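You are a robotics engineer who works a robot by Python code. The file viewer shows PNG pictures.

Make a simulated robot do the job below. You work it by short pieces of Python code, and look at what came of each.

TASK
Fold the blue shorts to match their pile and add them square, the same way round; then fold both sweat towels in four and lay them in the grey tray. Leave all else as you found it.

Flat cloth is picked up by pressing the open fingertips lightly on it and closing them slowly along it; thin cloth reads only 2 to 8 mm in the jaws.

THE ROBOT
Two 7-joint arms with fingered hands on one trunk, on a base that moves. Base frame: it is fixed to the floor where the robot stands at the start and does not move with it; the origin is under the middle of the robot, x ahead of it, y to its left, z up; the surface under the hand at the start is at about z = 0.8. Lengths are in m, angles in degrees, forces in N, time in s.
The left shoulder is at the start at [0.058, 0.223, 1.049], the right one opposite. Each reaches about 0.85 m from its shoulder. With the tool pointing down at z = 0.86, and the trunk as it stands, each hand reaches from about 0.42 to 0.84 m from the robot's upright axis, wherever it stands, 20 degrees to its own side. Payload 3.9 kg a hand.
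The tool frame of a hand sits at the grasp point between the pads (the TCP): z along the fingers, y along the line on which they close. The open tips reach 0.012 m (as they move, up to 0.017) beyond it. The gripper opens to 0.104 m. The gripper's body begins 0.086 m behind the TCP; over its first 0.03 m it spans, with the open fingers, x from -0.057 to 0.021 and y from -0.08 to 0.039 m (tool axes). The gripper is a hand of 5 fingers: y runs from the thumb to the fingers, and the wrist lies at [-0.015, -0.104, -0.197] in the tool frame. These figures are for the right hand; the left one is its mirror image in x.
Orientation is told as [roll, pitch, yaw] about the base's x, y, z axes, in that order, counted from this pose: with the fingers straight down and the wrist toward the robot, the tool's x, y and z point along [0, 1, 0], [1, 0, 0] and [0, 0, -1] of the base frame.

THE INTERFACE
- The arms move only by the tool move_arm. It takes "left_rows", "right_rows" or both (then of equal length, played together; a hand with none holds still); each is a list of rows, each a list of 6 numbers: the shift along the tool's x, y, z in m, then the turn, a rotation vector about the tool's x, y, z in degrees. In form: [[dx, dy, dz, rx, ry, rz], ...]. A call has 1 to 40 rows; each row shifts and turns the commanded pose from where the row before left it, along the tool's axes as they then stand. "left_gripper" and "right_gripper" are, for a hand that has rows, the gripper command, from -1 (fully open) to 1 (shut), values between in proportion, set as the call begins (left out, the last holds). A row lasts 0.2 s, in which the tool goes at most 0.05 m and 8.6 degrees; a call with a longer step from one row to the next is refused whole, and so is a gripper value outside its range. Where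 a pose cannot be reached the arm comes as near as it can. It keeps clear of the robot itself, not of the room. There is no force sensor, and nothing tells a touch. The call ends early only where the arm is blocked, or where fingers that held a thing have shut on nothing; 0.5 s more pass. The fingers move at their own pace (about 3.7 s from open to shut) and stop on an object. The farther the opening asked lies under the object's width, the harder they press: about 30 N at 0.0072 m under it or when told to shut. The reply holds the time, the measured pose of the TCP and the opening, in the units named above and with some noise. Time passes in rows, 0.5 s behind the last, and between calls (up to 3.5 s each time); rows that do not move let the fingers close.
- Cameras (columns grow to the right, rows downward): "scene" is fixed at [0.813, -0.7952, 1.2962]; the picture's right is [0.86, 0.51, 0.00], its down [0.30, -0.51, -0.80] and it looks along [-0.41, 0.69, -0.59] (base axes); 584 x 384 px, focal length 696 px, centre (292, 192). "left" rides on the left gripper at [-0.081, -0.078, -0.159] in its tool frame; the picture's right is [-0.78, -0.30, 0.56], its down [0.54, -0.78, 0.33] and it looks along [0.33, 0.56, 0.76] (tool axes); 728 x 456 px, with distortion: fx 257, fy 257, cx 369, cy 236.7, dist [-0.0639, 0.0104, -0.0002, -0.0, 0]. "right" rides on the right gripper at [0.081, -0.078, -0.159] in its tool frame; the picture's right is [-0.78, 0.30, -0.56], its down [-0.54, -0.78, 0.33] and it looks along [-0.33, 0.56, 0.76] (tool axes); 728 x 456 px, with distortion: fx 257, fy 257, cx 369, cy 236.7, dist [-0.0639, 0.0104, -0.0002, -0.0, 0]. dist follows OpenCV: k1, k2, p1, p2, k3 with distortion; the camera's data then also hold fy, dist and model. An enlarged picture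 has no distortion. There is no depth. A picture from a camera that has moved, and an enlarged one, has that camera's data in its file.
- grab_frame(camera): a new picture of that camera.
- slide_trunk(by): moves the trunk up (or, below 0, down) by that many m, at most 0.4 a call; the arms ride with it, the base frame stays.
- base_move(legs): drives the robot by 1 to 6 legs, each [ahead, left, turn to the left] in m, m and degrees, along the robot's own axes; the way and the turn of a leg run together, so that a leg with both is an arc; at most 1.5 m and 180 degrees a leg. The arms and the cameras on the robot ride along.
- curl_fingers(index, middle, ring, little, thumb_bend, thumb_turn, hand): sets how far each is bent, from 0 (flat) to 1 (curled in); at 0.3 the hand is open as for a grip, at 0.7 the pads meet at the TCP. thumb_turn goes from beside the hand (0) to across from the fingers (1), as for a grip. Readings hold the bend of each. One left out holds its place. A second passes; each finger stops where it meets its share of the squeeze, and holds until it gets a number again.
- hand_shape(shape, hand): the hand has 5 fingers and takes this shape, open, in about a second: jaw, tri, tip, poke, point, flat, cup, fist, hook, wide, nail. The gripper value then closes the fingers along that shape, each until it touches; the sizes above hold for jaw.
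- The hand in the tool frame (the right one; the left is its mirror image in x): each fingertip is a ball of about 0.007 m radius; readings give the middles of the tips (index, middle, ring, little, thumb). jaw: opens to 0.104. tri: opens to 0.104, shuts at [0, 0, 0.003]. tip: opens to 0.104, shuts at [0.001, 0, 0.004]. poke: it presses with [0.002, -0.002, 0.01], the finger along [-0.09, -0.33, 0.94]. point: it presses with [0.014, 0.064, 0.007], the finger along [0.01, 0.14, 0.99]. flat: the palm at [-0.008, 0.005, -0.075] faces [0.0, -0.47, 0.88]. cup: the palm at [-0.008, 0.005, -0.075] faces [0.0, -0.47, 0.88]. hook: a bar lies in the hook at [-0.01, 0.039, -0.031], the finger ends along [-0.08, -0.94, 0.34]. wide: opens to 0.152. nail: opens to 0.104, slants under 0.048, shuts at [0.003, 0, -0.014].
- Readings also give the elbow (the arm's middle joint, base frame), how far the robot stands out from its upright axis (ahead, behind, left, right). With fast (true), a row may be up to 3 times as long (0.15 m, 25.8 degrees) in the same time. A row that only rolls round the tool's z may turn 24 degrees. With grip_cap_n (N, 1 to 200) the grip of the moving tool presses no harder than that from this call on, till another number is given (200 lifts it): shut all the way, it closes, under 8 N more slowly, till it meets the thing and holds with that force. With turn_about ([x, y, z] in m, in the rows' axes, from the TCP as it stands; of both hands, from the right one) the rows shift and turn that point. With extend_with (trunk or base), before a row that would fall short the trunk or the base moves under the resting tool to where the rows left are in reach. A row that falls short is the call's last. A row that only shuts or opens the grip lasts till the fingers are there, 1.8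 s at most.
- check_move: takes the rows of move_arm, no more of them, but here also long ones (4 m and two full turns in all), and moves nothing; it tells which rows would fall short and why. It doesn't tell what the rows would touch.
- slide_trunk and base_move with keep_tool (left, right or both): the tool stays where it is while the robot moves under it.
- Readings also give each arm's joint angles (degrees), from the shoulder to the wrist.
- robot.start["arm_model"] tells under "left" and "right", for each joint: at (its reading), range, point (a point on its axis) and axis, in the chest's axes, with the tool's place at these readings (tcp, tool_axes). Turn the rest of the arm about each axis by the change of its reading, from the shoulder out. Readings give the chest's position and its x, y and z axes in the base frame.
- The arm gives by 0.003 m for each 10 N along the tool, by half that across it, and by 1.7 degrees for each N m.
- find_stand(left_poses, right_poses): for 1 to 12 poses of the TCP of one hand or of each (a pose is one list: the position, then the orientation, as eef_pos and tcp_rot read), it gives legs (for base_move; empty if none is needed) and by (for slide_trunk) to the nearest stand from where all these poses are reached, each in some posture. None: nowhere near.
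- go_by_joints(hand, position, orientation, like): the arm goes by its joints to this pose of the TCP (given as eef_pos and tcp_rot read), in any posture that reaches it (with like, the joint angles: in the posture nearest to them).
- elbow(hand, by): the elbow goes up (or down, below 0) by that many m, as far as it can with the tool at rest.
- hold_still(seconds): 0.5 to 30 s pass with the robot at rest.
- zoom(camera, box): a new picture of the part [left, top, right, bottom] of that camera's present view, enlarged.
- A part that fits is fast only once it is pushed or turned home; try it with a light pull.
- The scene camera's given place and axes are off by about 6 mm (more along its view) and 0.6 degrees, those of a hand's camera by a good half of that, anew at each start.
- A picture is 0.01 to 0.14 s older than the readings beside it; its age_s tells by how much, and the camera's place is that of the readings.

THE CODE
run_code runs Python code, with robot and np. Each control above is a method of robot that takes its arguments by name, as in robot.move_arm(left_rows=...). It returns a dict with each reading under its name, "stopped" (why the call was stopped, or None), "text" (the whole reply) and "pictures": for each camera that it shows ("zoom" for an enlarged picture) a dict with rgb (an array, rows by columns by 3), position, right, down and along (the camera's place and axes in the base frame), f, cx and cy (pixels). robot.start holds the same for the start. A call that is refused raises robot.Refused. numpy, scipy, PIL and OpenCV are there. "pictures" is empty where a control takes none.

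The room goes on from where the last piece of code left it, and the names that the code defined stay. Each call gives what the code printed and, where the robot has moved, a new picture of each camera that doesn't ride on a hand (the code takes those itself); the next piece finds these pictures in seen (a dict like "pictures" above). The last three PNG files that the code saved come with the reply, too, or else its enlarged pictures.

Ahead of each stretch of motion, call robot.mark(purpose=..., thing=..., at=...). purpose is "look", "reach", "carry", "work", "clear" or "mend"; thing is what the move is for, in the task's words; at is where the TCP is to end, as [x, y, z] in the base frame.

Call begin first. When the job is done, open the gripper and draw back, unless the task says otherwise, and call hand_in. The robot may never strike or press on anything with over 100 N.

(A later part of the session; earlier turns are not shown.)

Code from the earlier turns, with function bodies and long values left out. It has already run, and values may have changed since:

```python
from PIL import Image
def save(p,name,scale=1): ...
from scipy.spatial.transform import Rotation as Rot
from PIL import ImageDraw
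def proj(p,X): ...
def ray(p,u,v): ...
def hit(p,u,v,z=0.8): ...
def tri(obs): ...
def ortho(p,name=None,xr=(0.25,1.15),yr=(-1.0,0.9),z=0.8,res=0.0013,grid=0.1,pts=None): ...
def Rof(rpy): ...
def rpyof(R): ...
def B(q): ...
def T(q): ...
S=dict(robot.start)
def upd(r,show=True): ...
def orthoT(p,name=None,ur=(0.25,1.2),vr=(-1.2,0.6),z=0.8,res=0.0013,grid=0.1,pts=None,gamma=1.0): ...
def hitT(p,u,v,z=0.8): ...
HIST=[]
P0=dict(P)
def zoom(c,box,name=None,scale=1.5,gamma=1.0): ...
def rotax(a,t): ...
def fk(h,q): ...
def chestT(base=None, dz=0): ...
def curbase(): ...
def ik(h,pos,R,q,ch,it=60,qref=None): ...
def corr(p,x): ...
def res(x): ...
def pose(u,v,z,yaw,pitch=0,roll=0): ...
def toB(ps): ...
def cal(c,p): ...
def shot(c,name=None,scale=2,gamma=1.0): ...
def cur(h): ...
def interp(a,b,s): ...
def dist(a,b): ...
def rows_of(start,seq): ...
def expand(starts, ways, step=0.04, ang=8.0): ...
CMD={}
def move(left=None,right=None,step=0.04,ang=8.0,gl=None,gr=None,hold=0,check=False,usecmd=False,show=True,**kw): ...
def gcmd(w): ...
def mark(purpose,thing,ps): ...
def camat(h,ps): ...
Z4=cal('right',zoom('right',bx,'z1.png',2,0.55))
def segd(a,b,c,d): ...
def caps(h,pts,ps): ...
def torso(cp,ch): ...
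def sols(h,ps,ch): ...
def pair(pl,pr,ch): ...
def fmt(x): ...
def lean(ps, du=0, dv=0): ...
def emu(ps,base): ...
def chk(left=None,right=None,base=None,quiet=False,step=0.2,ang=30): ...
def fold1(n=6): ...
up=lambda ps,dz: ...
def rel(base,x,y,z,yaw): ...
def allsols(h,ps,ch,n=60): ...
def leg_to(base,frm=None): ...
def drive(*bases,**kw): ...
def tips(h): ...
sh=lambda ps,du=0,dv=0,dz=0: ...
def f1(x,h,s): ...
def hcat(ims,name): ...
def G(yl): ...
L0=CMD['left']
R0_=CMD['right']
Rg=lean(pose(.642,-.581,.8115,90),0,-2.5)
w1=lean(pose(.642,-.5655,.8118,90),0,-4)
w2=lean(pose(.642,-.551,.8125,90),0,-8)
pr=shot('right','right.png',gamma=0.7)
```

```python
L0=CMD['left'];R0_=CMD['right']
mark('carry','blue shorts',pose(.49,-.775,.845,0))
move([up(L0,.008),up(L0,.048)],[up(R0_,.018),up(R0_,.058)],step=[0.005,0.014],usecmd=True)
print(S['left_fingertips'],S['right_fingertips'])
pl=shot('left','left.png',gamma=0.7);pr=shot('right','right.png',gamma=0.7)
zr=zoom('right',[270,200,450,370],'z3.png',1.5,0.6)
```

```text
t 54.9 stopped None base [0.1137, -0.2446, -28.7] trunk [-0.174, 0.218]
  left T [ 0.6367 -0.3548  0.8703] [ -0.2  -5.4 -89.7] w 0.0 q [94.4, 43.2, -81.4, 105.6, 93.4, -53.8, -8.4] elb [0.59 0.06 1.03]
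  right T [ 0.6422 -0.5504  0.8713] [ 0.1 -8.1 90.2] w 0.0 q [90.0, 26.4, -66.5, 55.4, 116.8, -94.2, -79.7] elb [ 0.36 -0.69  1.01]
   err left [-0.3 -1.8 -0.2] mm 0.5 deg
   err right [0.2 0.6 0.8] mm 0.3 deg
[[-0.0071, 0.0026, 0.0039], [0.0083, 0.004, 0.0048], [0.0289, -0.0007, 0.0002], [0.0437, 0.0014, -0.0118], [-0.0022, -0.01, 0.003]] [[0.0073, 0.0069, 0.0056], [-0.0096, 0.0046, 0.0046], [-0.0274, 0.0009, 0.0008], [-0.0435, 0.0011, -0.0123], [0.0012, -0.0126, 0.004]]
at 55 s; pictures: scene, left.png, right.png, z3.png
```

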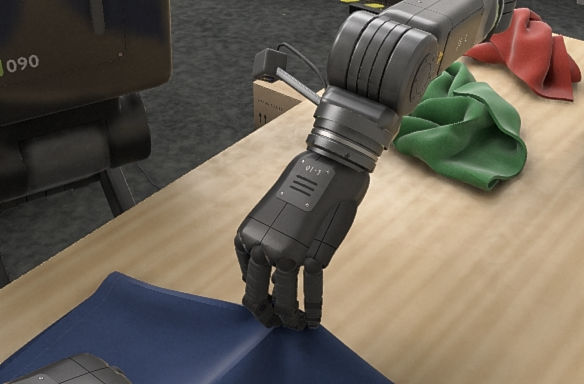

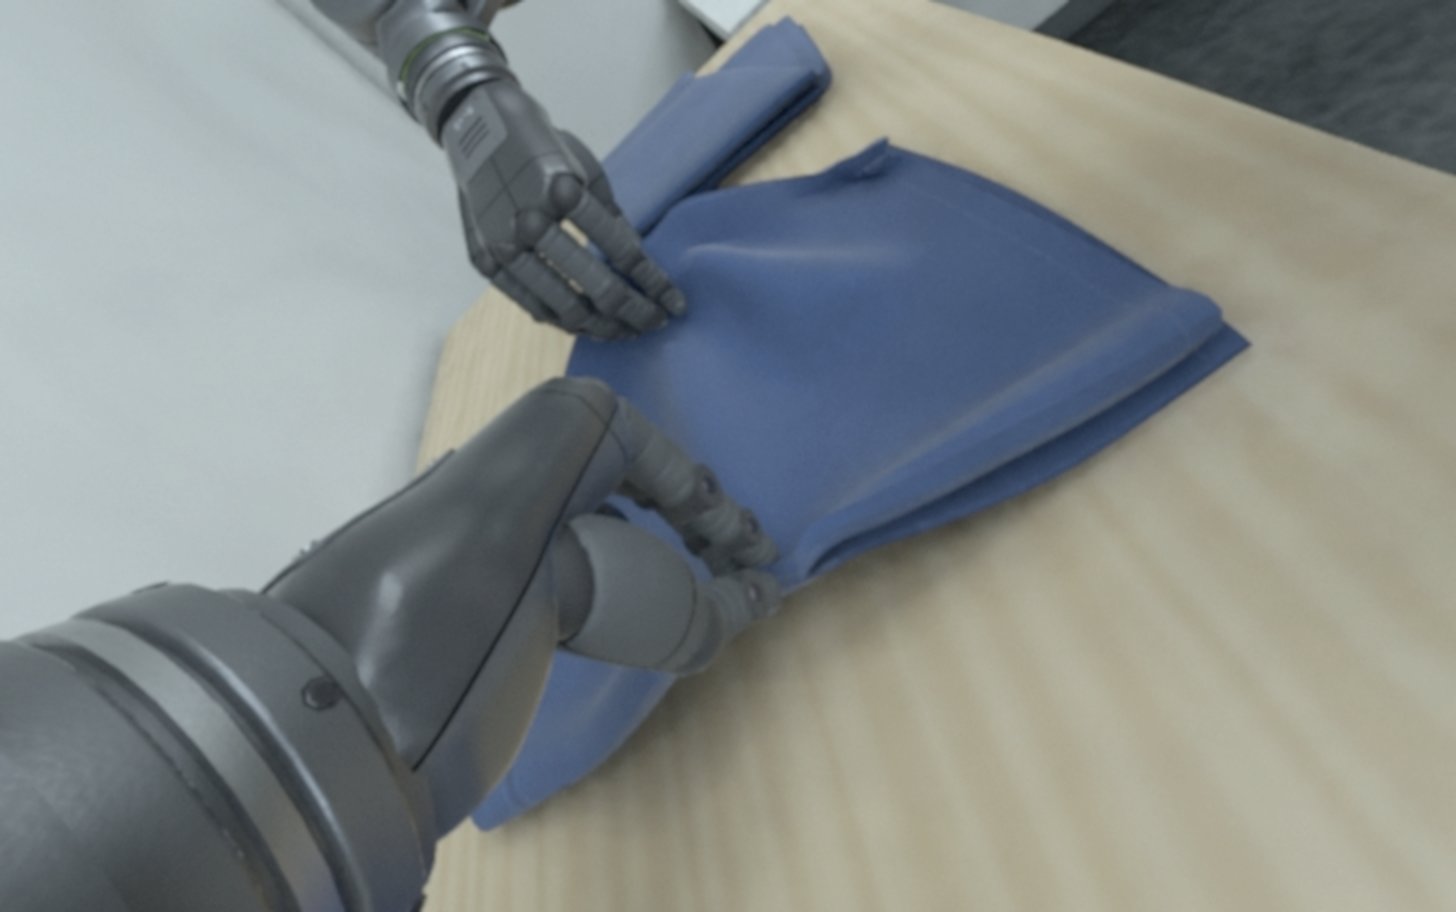

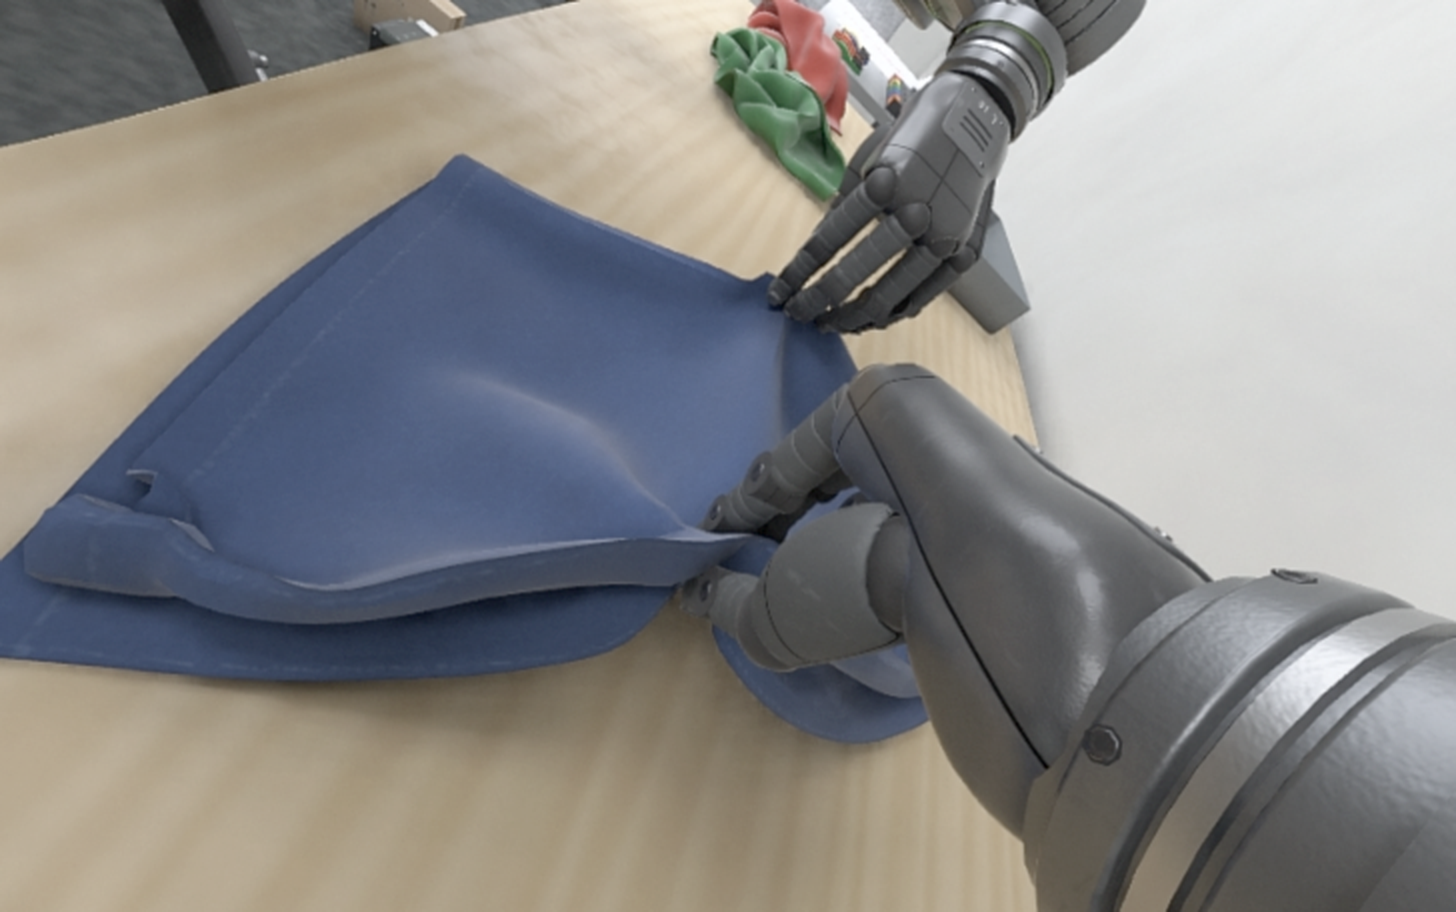

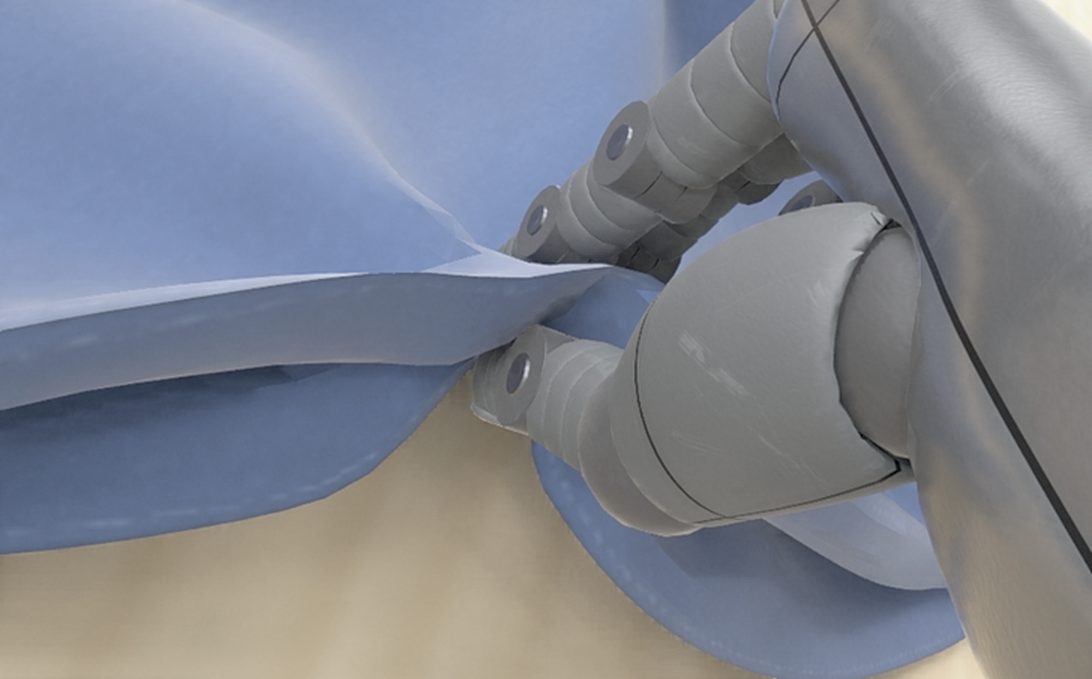

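```python
HS=0.0995
def PP(cu,cv,z,phi,twl=0,twr=0,ln=0,lu=0):
    Rz=Rot.from_euler('z',phi,degrees=True).as_matrix(); c=np.array([cu,cv,z])
    # ln: lean of the hands toward the legs side (local -u)
    Ry=Rot.from_euler('y',-ln,degrees=True).as_matrix()
    l=lean(pose(0,0,0,-90+twl),0,5-lu)[1]; r=lean(pose(0,0,0,90+twr),0,-8)[1]
    return (c+Rz@[0,HS,0],Rz@Ry@l),(c-Rz@[0,HS,0],Rz@Ry@r)
def E(pp,base): return emu(pp[0],base),emu(pp[1],base)
for B3 in[(0.14,-0.60,-48),(0.15,-0.63,-48),(0.16,-0.62,-55)]:
  for tw in(45,30):
    seq=[PP(.64,-.452,.97,0,0,0,5),PP(.65,-.45,1.07,-8,5,-5,12),PP(.68,-.44,1.125,-30,20,-5,18),E(PP(.621,-1.055,1.13,-90,tw,0,28,5),B3),E(PP(.621,-.92,.99,-90,tw*.7,0,24,5),B3),E(PP(.621,-.775,.845,-90,15,0,15,5),B3)]
    print(B3,tw,chk([s[0] for s in seq],[s[1] for s in seq]))
```

```text
(0.14, -0.6, -48) 45 left hand would fall short: row 4 (row 4: the arm is stretched; short by 0.027 m and 2.0 degrees; another posture of the arm reaches the last pose; with extend_with the robot looks for a place from which the rows are in reach)
(0.14, -0.6, -48) 30 left hand would fall short: row 4, 5 (row 4: the arm is stretched; short by 0.046 m and 8.0 degrees; another posture of the arm reaches the last pose; with extend_with the robot looks for a place from which the rows are in reach)
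(0.15, -0.63, -48) 45 every row is in reach
(0.15, -0.63, -48) 30 left hand would fall short: row 4 (row 4: the arm is stretched; short by 0.023 m and 4.0 degrees; another posture of the arm reaches the last pose; with extend_with the robot looks for a place from which the rows are in reach)
(0.16, -0.62, -55) 45 every row is in reach
(0.16, -0.62, -55) 30 every row is in reach
at 55 s; pictures: scene
```

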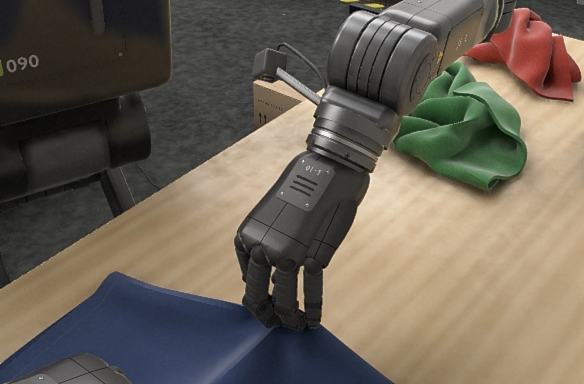

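```python
sc=P0['scene']['position']; print(T(sc))
ims=[]
for i,(c,p) in enumerate(HIST):
    if c=='scene': continue
    uv=proj(p,sc)
    if np.all(np.isfinite(uv)) and 0<uv[0]<728 and 0<uv[1]<456:
        print(i,c,uv); im=Image.fromarray(p['rgb']); D=ImageDraw.Draw(im); D.ellipse([uv[0]-15,uv[1]-15,uv[0]+15,uv[1]+15],outline='red'); ims.append(im)
if ims: hcat(ims[:2],'v.png')
B3=(0.16,-0.62,-55)
Apose=PP(.621,-1.055,1.13,-90,35,0,28,5)
for h,ps in zip(('left','right'),Apose):
    print(h,ps[0],ps[0]+ps[1]@np.array([.015 if h=='left' else -.015,-.104,-.197]))
```

```text
[ 0.91221516 -0.67909907  1.2962    ]
left [ 0.7205 -1.055   1.13  ] [ 0.81429546 -0.92069358  1.28170431]
right [ 0.5215 -1.055   1.13  ] [ 0.39109502 -0.98345351  1.29651018]
at 55 s; pictures: none, as the robot has not moved
```

```python
Cp=PP(.56,-.95,1.135,-90,25,0,15,3)
seq=[PP(.64,-.452,.97,0,0,0,3),PP(.64,-.452,1.07,-8,3,-5,8),PP(.65,-.44,1.13,-25,12,-5,12),E(Cp,B3)]
rest=[E(Apose,B3),E(PP(.621,-.92,.99,-90,25,0,24,5),B3),E(PP(.621,-.775,.845,-90,15,0,15,5),B3)]
t=chk([s[0] for s in seq+rest],[s[1] for s in seq+rest]); print(t)
if t.startswith('every'):
    move([s[0] for s in seq],[s[1] for s in seq],step=0.025,ang=5,usecmd=True)
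    print(S['left_fingertips'],S['right_fingertips'])
    pl=shot('left','left.png',gamma=0.7);pr=shot('right','right.png',gamma=0.7)
```

```text
every row is in reach
t 59.6 stopped None base [0.1137, -0.2446, -28.7] trunk [-0.174, 0.218]
  left T [ 0.7442 -0.2202  1.1337] [  12.8   -8.6 -121.9] w 0.0 q [114.9, 38.1, -61.6, 57.4, 123.2, -102.1, -65.9] elb [0.59 0.04 1.13]
  right T [ 0.5787 -0.3311  1.1362] [-15.1  -7.9  36.2] w 0.0 q [130.2, 20.4, -74.0, 102.1, 89.4, -76.2, 29.1] elb [ 0.34 -0.64  1.21]
   err left [ 0.1  1.3 -1.3] mm 0.6 deg
   err right [-0.4  1.6  1.2] mm 0.2 deg
[[-0.0071, 0.0026, 0.0039], [0.0083, 0.004, 0.0048], [0.0289, -0.0007, 0.0002], [0.0437, 0.0014, -0.0118], [-0.0008, -0.0092, 0.0034]] [[0.0068, 0.0053, 0.0047], [-0.0126, 0.0072, 0.0053], [-0.0274, 0.0009, 0.0008], [-0.0435, 0.0011, -0.0123], [-0.0027, -0.0121, 0.0028]]
at 60 s; pictures: scene, left.png, right.png
```

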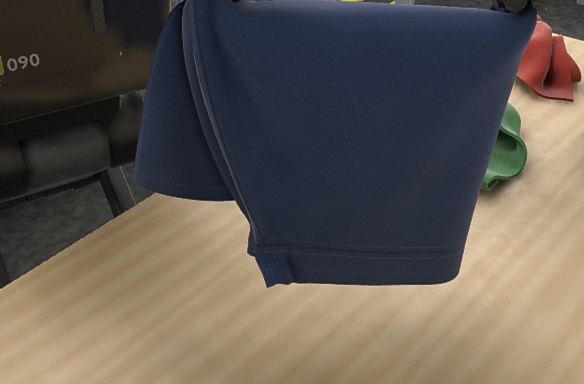

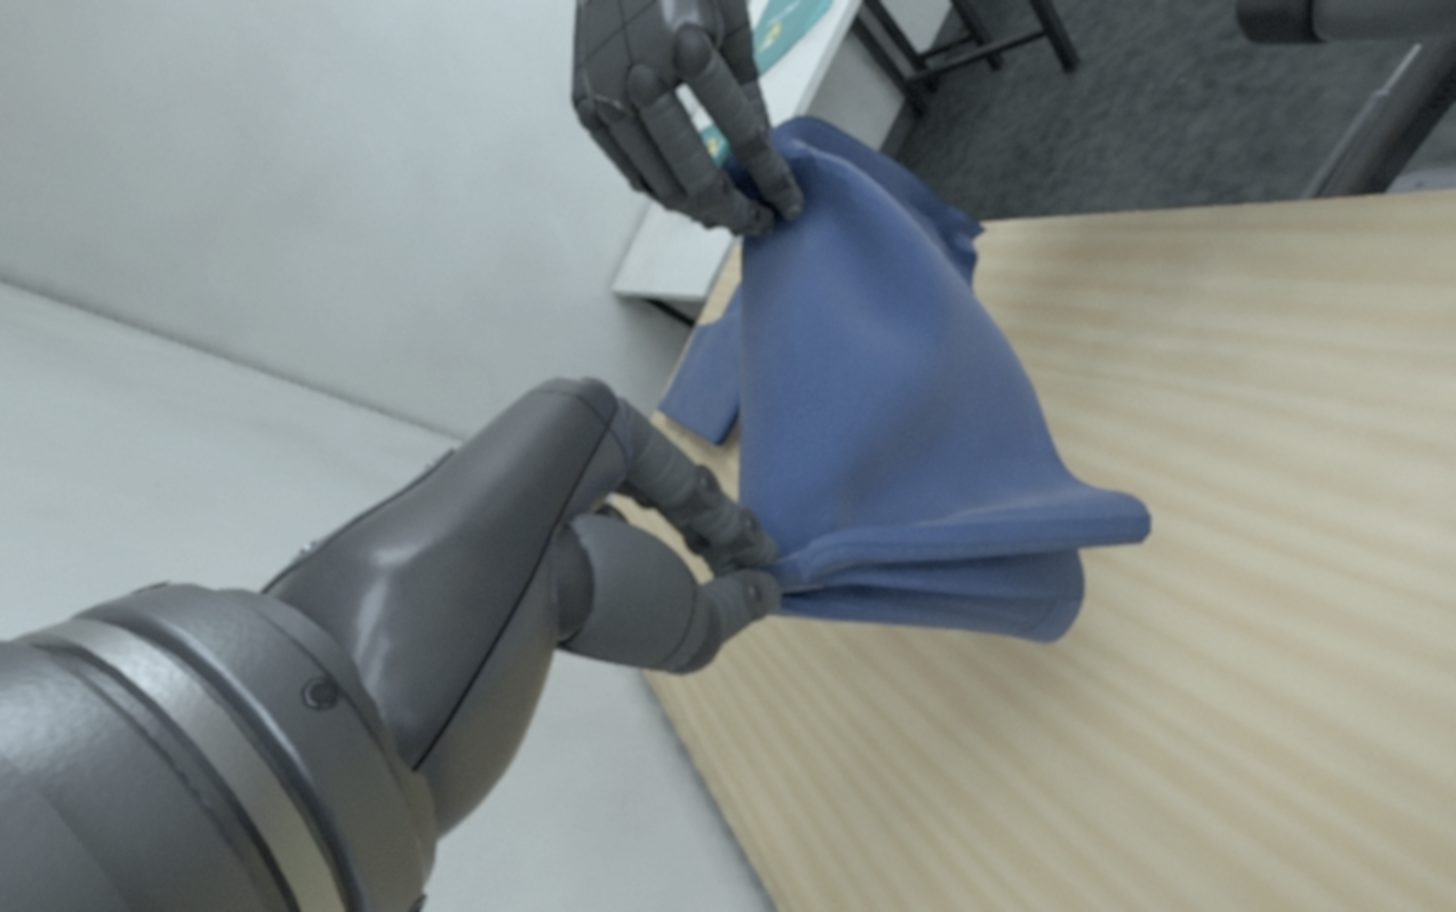

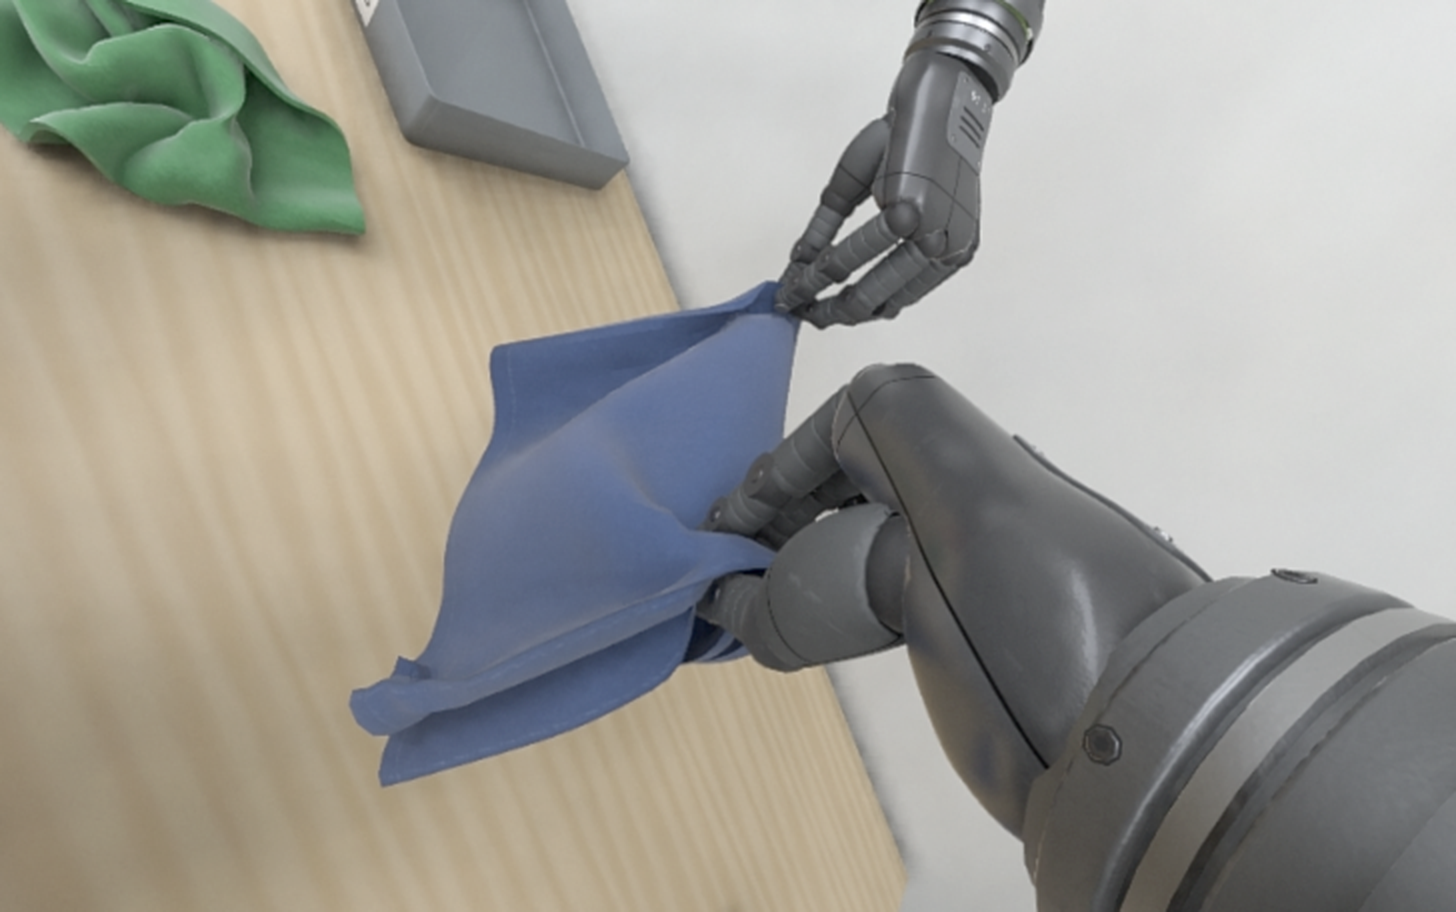

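```python
ps=shot('scene')
def loc(X):
    a,b=cur('left')[0],cur('right')[0]; c=(a+b)/2; e=(a-b)/np.linalg.norm(a-b); f=np.cross(e,[0,0,1]); f/=np.linalg.norm(f)
    d=X-c; return np.array([d@f,d@e,d[2]]).round(3)   # toward waist side, toward left hand, up
for nm,obs in[('hem inner',[(pl,1148/2,520/2),(pr,497/2,347/2)]),('hem side outer leg',[(pl,982/2,230/2),(pr,352/2,695/2)]),('hem side inner leg',[(ps,135,186),(pr,381/2,785/2)]),('waist centre',[(pl,1050/2,638/2),(ps,455,281)])]:
    X,e=tri(obs); print(nm,T(X).round(3),loc(T(X)),e)
zl=zoom('left',[340,40,600,340],'z2.png',1.5,0.55)
```

```text
hem inner [ 0.65  -0.168  0.959] [-0.096  0.052 -0.176] [array([-0.5,  0.1]), array([-0.3, -0.2])]
hem side outer leg [ 0.497 -0.33   0.982] [-0.046 -0.165 -0.153] [array([ 1.5, -0.6]), array([2.4, 0.7])]
hem side inner leg [ 0.499 -0.376  0.951] [-0.007 -0.188 -0.184] [array([-1.9,  0.1]), array([ 0.5, -1.9])]
waist centre [ 0.736 -0.215  0.859] [-0.009  0.099 -0.275] [array([-0.3,  2.3]), array([-3.4, -0.9])]
at 63 s; pictures: z2.png
```

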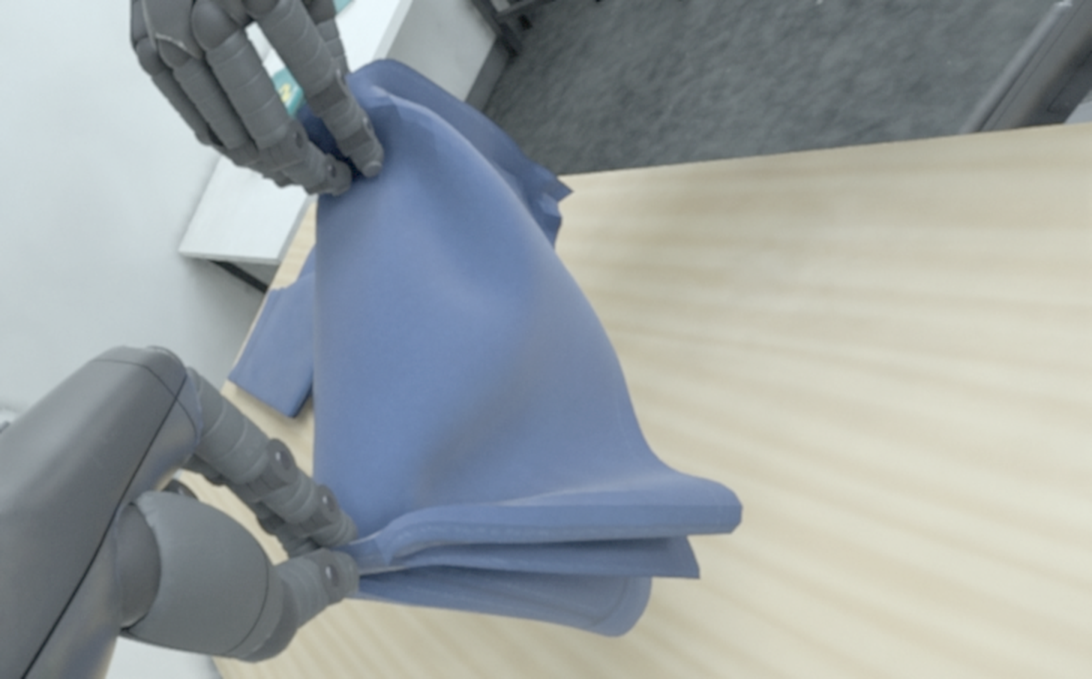

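```python
for B3 in[(0.16,-0.62,-55),(0.16,-0.65,-55),(0.17,-0.64,-60)]:
  for tw,ln in[(5,55),(15,50),(15,40)]:
    seq=[PP(.60,-1.0,1.135,-90,15,0,35,3),PP(.621,-1.07,1.13,-90,tw,0,ln,5),PP(.621,-1.05,1.02,-90,tw,0,ln,5),PP(.621,-.92,.99,-90,tw,0,ln-8,5),PP(.621,-.82,.91,-90,tw,0,28,5),PP(.621,-.775,.845,-90,10,0,15,5)]
    seq=[E(s,B3) for s in seq]
    print(B3,tw,ln,chk([s[0] for s in seq],[s[1] for s in seq])[:230])
```

```text
(0.16, -0.62, -55) 5 55 every row is in reach
(0.16, -0.62, -55) 15 50 every row is in reach
(0.16, -0.62, -55) 15 40 left hand would fall short: row 2 (row 2: the arm is stretched; short by 0.008 m and 1.0 degrees; another posture of the arm reaches the last pose; with extend_with the robot looks for a place from which the rows are in reach)
(0.16, -0.65, -55) 5 55 every row is in reach
(0.16, -0.65, -55) 15 50 every row is in reach
(0.16, -0.65, -55) 15 40 every row is in reach
(0.17, -0.64, -60) 5 55 every row is in reach
(0.17, -0.64, -60) 15 50 every row is in reach
(0.17, -0.64, -60) 15 40 every row is in reach
at 63 s; pictures: scene
```

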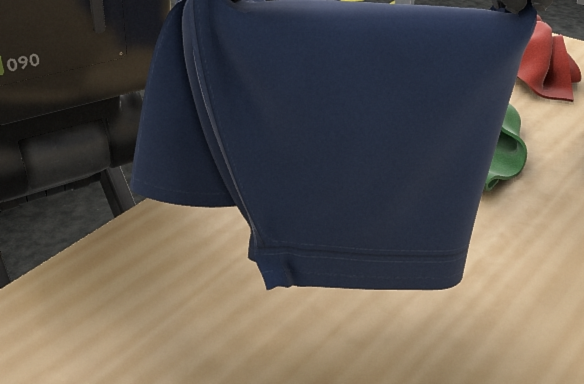

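```python
B3=(0.16,-0.63,-55)
def drive(*bases,**kw):
    legs=[];f=None; b0=curbase()
    for b in bases: legs.append(leg_to(b,f)); f=b
    r=upd(robot.base_move(legs=legs,**kw)); b1=curbase(); print('base T',b1.round(3))
    Rb=Rot.from_euler('z',b1[2]-b0[2],degrees=True).as_matrix()
    for h in list(CMD):
        if kw.get('keep_tool') not in(h,'both'): CMD[h]=(Rb@(CMD[h][0]-[b0[0],b0[1],0])+[b1[0],b1[1],0],Rb@CMD[h][1])
    return r
drive(B3)
seq=[PP(.59,-1.01,1.135,-90,15,0,35,3),PP(.621,-1.07,1.125,-90,3,0,55,5)]
t=chk([s[0] for s in seq],[s[1] for s in seq]); print(t)
if t.startswith('every'):
    move([s[0] for s in seq],[s[1] for s in seq],step=0.025,ang=5,usecmd=True)
    print(S['left_fingertips'],S['right_fingertips'])
pl=shot('left','left.png',gamma=0.7);pr=shot('right','right.png',gamma=0.7)
```

```text
t 66.4 stopped None base [0.0749, -0.6527, -62.9] trunk [-0.174, 0.217]
  left T [ 0.6562 -0.9648  1.1326] [  12.6   -8.5 -156.2] w 0.0 q [114.9, 38.1, -61.7, 57.3, 123.1, -102.2, -65.9] elb [ 0.68 -0.66  1.13]
  right T [ 0.4567 -0.9636  1.1353] [-14.9  -7.9   2. ] w 0.0 q [130.1, 20.5, -74.0, 102.1, 89.4, -76.1, 28.8] elb [ 0.08 -1.08  1.21]
base T [  0.162  -0.637 -55.2  ]
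every row is in reach
t 69.0 stopped None base [0.0749, -0.6527, -62.9] trunk [-0.174, 0.217]
  left T [ 0.7175 -1.0664  1.1218] [  55.    -2.9 -178.1] w 0.0 q [105.6, 32.4, -49.9, 43.5, 118.7, -90.1, -118.9] elb [ 0.67 -0.69  1.09]
  right T [ 0.5184 -1.0646  1.1247] [-55.1  -4.8   6.7] w 0.0 q [132.2, 13.8, -90.6, 100.1, 57.8, -72.7, 17.1] elb [ 0.12 -1.07  1.22]
   err left [-3.   3.6 -3.2] mm 0.5 deg
   err right [-3.1  5.4 -0.3] mm 0.3 deg
[[-0.0071, 0.0026, 0.0039], [0.0083, 0.004, 0.0048], [0.0289, -0.0007, 0.0002], [0.0437, 0.0014, -0.0118], [-0.0008, -0.0092, 0.0034]] [[0.0068, 0.0053, 0.0047], [-0.0126, 0.0072, 0.0053], [-0.0274, 0.0009, 0.0008], [-0.0435, 0.0011, -0.0123], [-0.0047, -0.0096, 0.0032]]
at 70 s; pictures: scene, left.png, right.png
```

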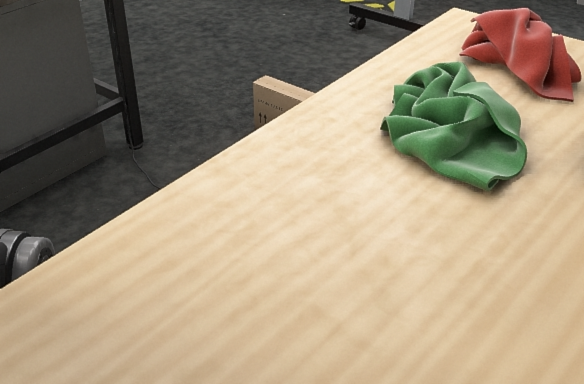

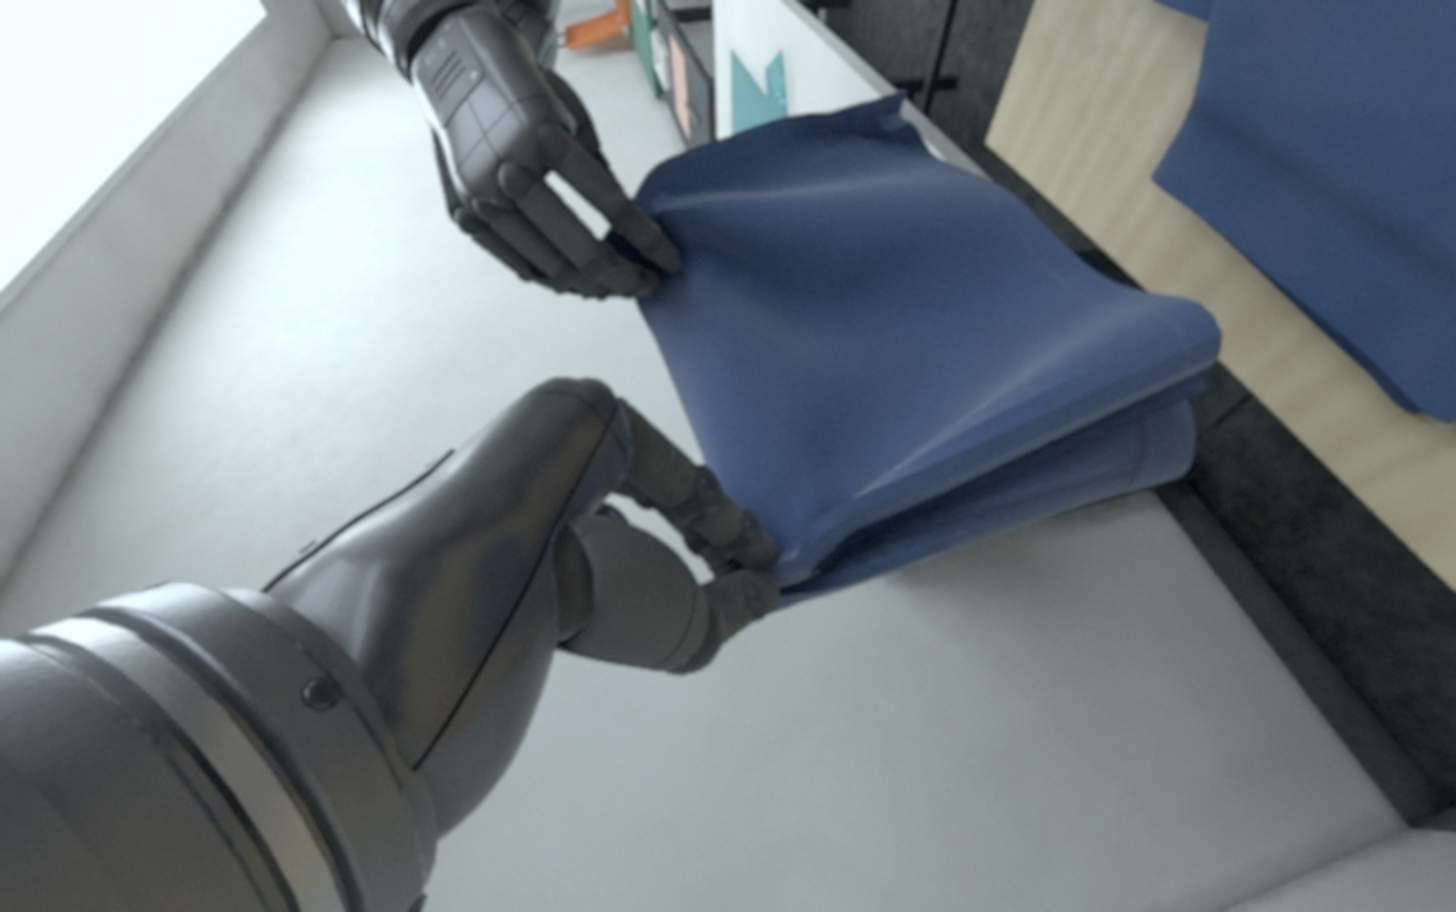

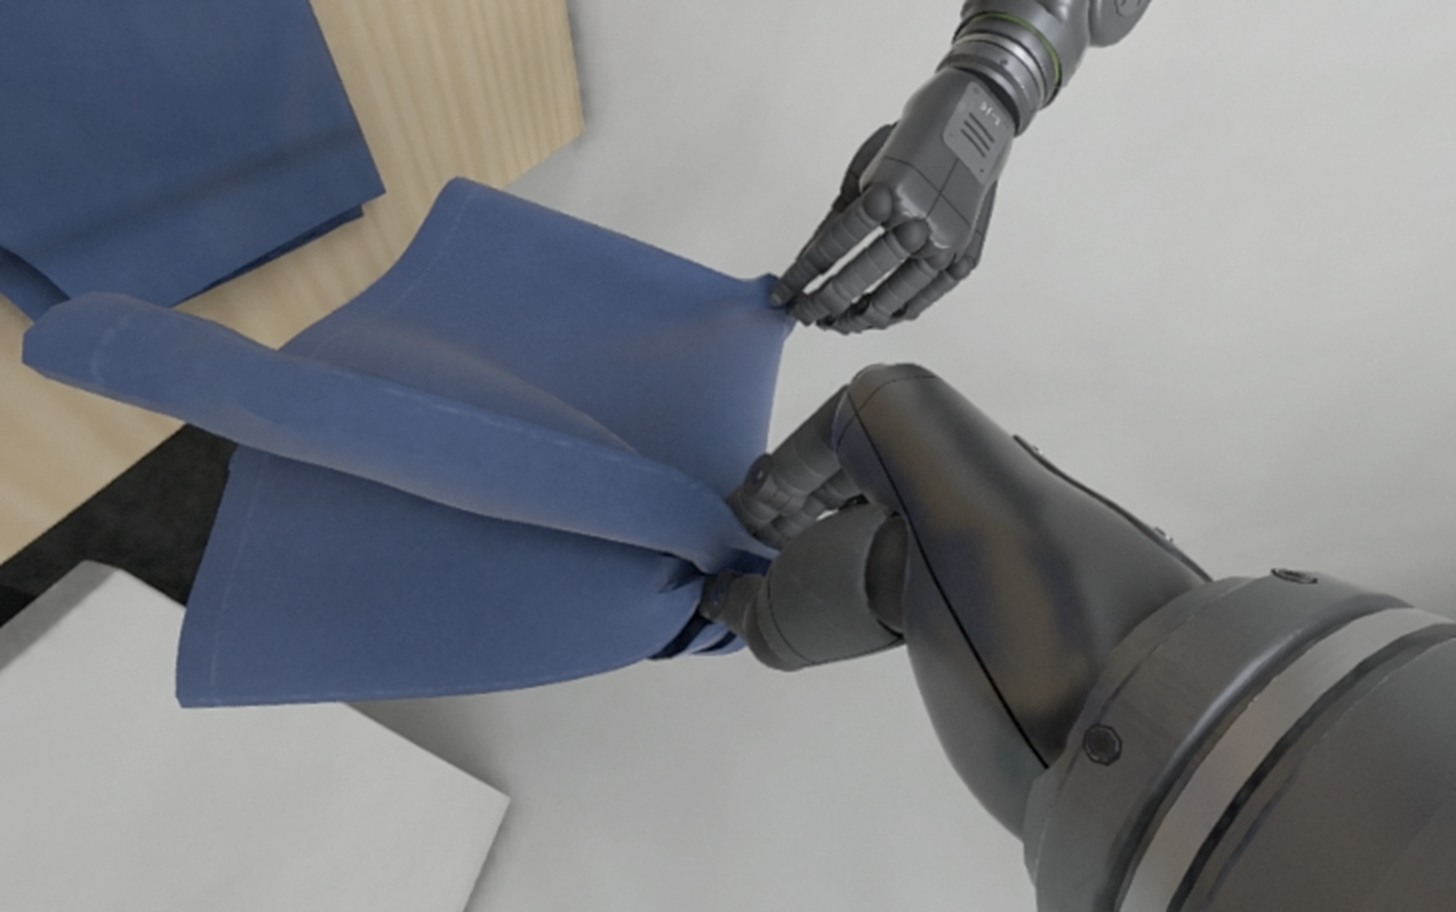

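```python
for nm,obs in[('hem inner',[(pl,1215/2,335/2),(pr,458/2,178/2)]),('hem side outer leg',[(pl,900/2,97/2),(pr,25/2,355/2)]),('pile waist near',[(pl,1153/2,178/2),(Z4,1092/2,518/2)]),('pile waist far',[(pr,385/2,192/2),(Z4,961/2,205/2)])]:
    X,e=tri(obs); print(nm,T(X).round(3),loc(T(X)),e)
zl=zoom('left',[300,20,630,320],'z2.png',2,0.5)
zr=zoom('right',[0,70,400,380],'z3.png',2,0.5)
```

```text
hem inner [ 0.692 -1.01   0.925] [-0.056  0.076 -0.199] [array([ 5.6, -4.5]), array([2.9, 3.6])]
hem side outer leg [ 0.479 -0.989  0.961] [-0.075 -0.137 -0.162] [array([  8.1, -17.3]), array([44.7, 24.7])]
pile waist near [ 0.552 -1.032  0.825] [-0.033 -0.062 -0.298] [array([ 0., -0.]), array([-0. ,  0.1])]
pile waist far [ 0.737 -1.036  0.827] [-0.031  0.123 -0.296] [array([ 2.8, -0.7]), array([-0. ,  4.1])]
at 74 s; pictures: z2.png, z3.png
```

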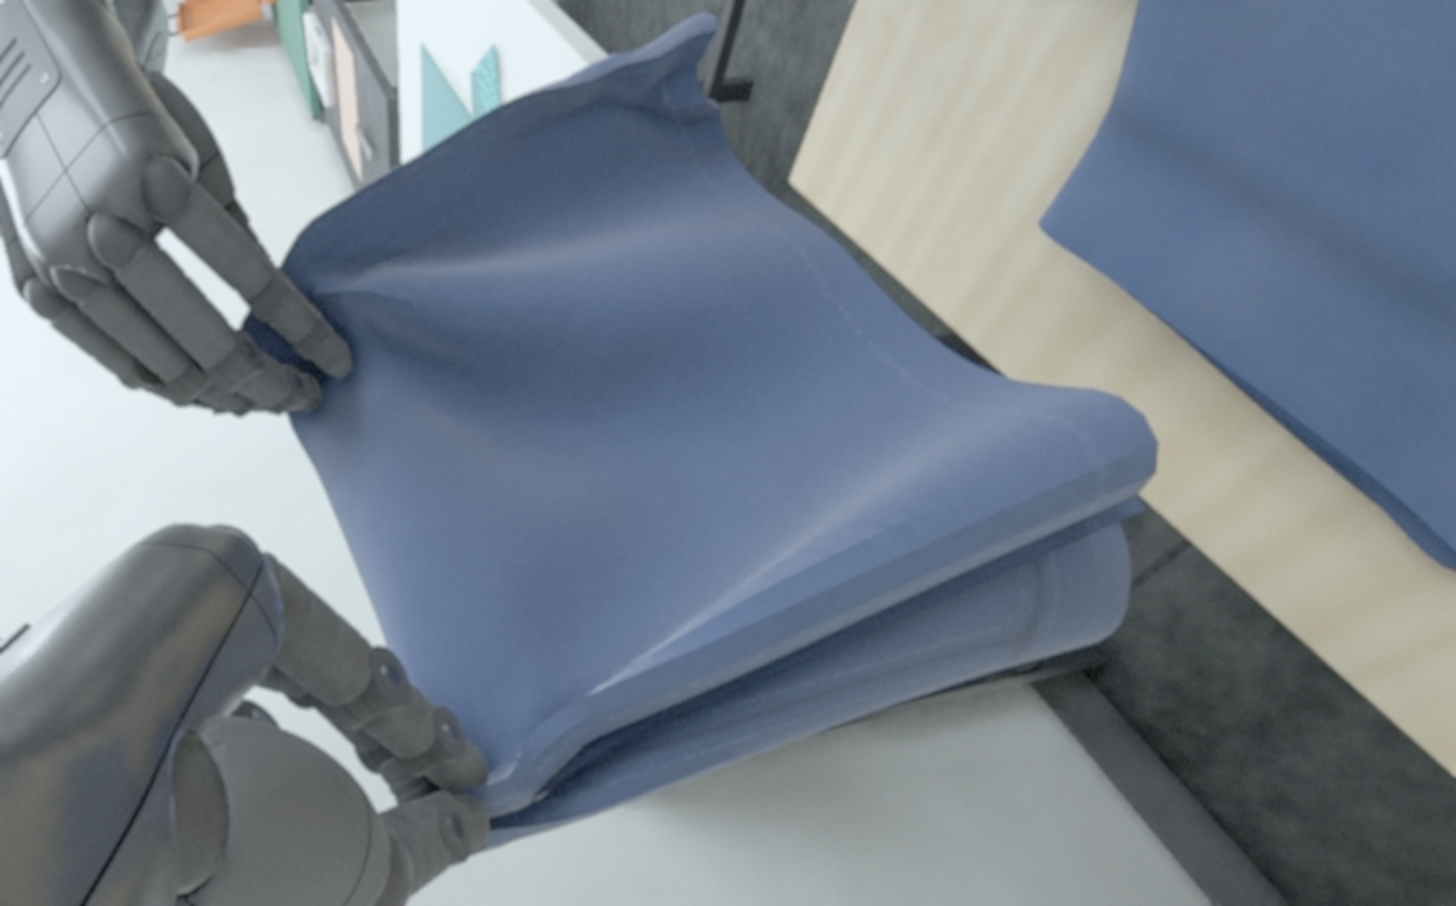

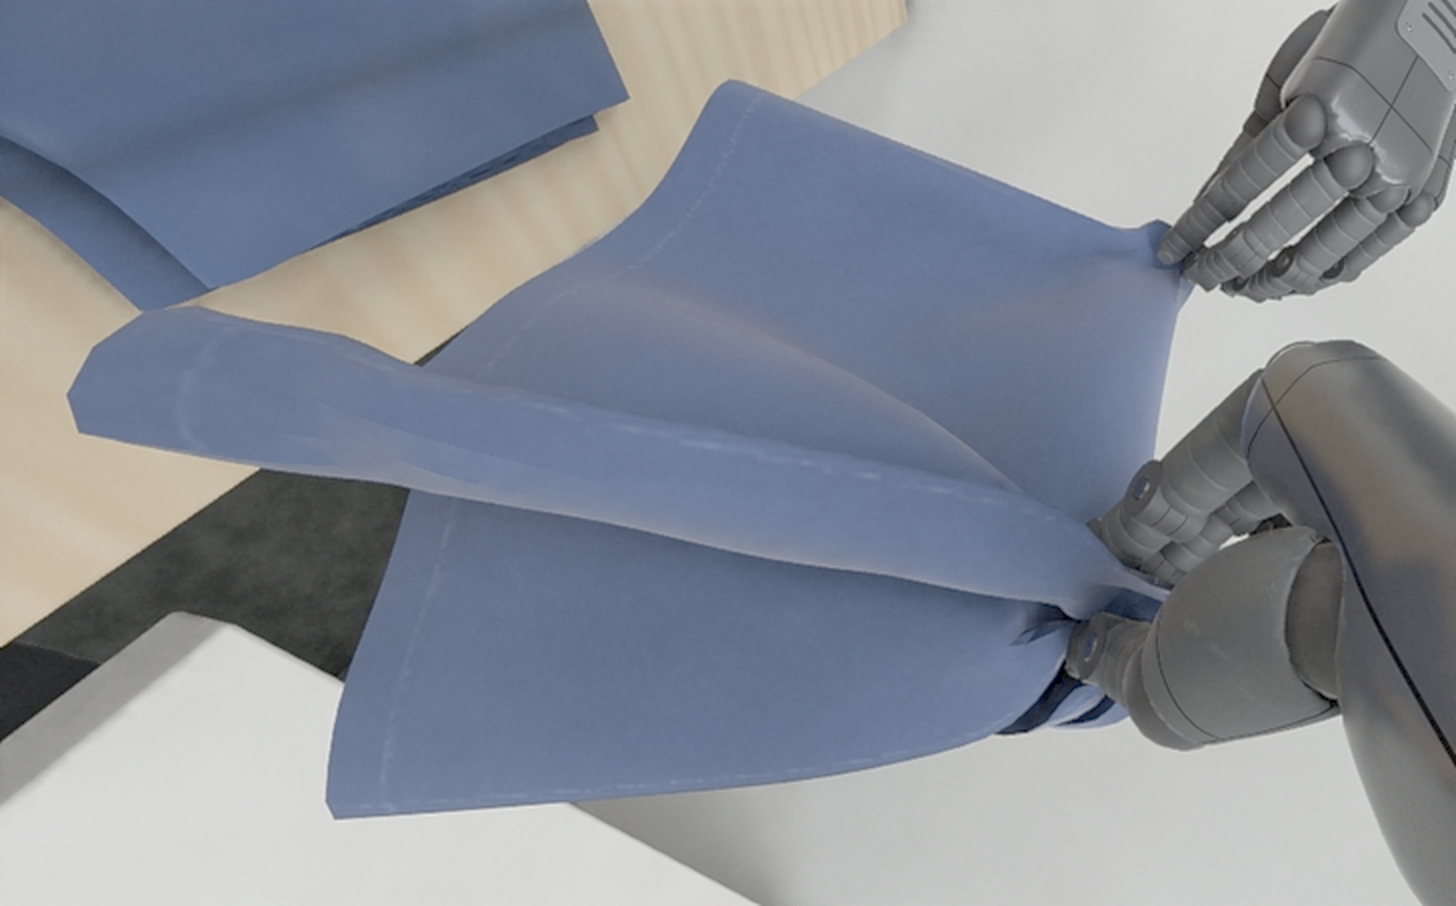

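```python
seq=[PP(.621,-1.08,1.075,-90,3,8,55,5),PP(.621,-1.07,1.02,-90,3,15,55,5),PP(.621,-1.05,.965,-90,3,15,55,5)]
rest=[PP(.621,-.92,.96,-90,3,15,45,5),PP(.621,-.85,.92,-90,3,12,33,5),PP(.621,-.79,.865,-90,5,8,20,5),PP(.621,-.772,.845,-90,5,5,15,5)]
t=chk([s[0] for s in seq+rest],[s[1] for s in seq+rest]); print(t)
if t.startswith('every'):
    move([s[0] for s in seq],[s[1] for s in seq],step=0.02,ang=5,usecmd=True)
    print(S['left_fingertips'],S['right_fingertips'])
pl=shot('left','left.png',gamma=0.6);pr=shot('right','right.png',gamma=0.6)
```

```text
every row is in reach
t 76.7 stopped None base [0.0749, -0.6527, -62.9] trunk [-0.174, 0.217]
  left T [ 0.7142 -1.0456  0.9631] [  55.    -2.8 -178. ] w 0.0 q [83.3, 43.8, -49.9, 64.7, 122.4, -76.7, -125.4] elb [ 0.69 -0.63  0.99]
  right T [ 0.5179 -1.0455  0.9659] [-55.2   7.3  15.2] w 0.0 q [121.2, 11.8, -101.3, 108.7, 47.7, -69.1, 18.5] elb [ 0.14 -1.09  1.16]
   err left [-6.3  4.4 -1.9] mm 0.4 deg
   err right [-3.6  4.5  0.9] mm 0.5 deg
[[-0.0071, 0.0026, 0.0039], [0.0083, 0.004, 0.0048], [0.0289, -0.0007, 0.0002], [0.0437, 0.0014, -0.0118], [-0.0008, -0.0092, 0.0034]] [[0.0068, 0.0053, 0.0047], [-0.0134, 0.0071, 0.006], [-0.0272, 0.0003, 0.0011], [-0.0435, 0.0011, -0.0123], [-0.0035, -0.0107, 0.0026]]
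at 77 s; pictures: scene, left.png, right.png
```

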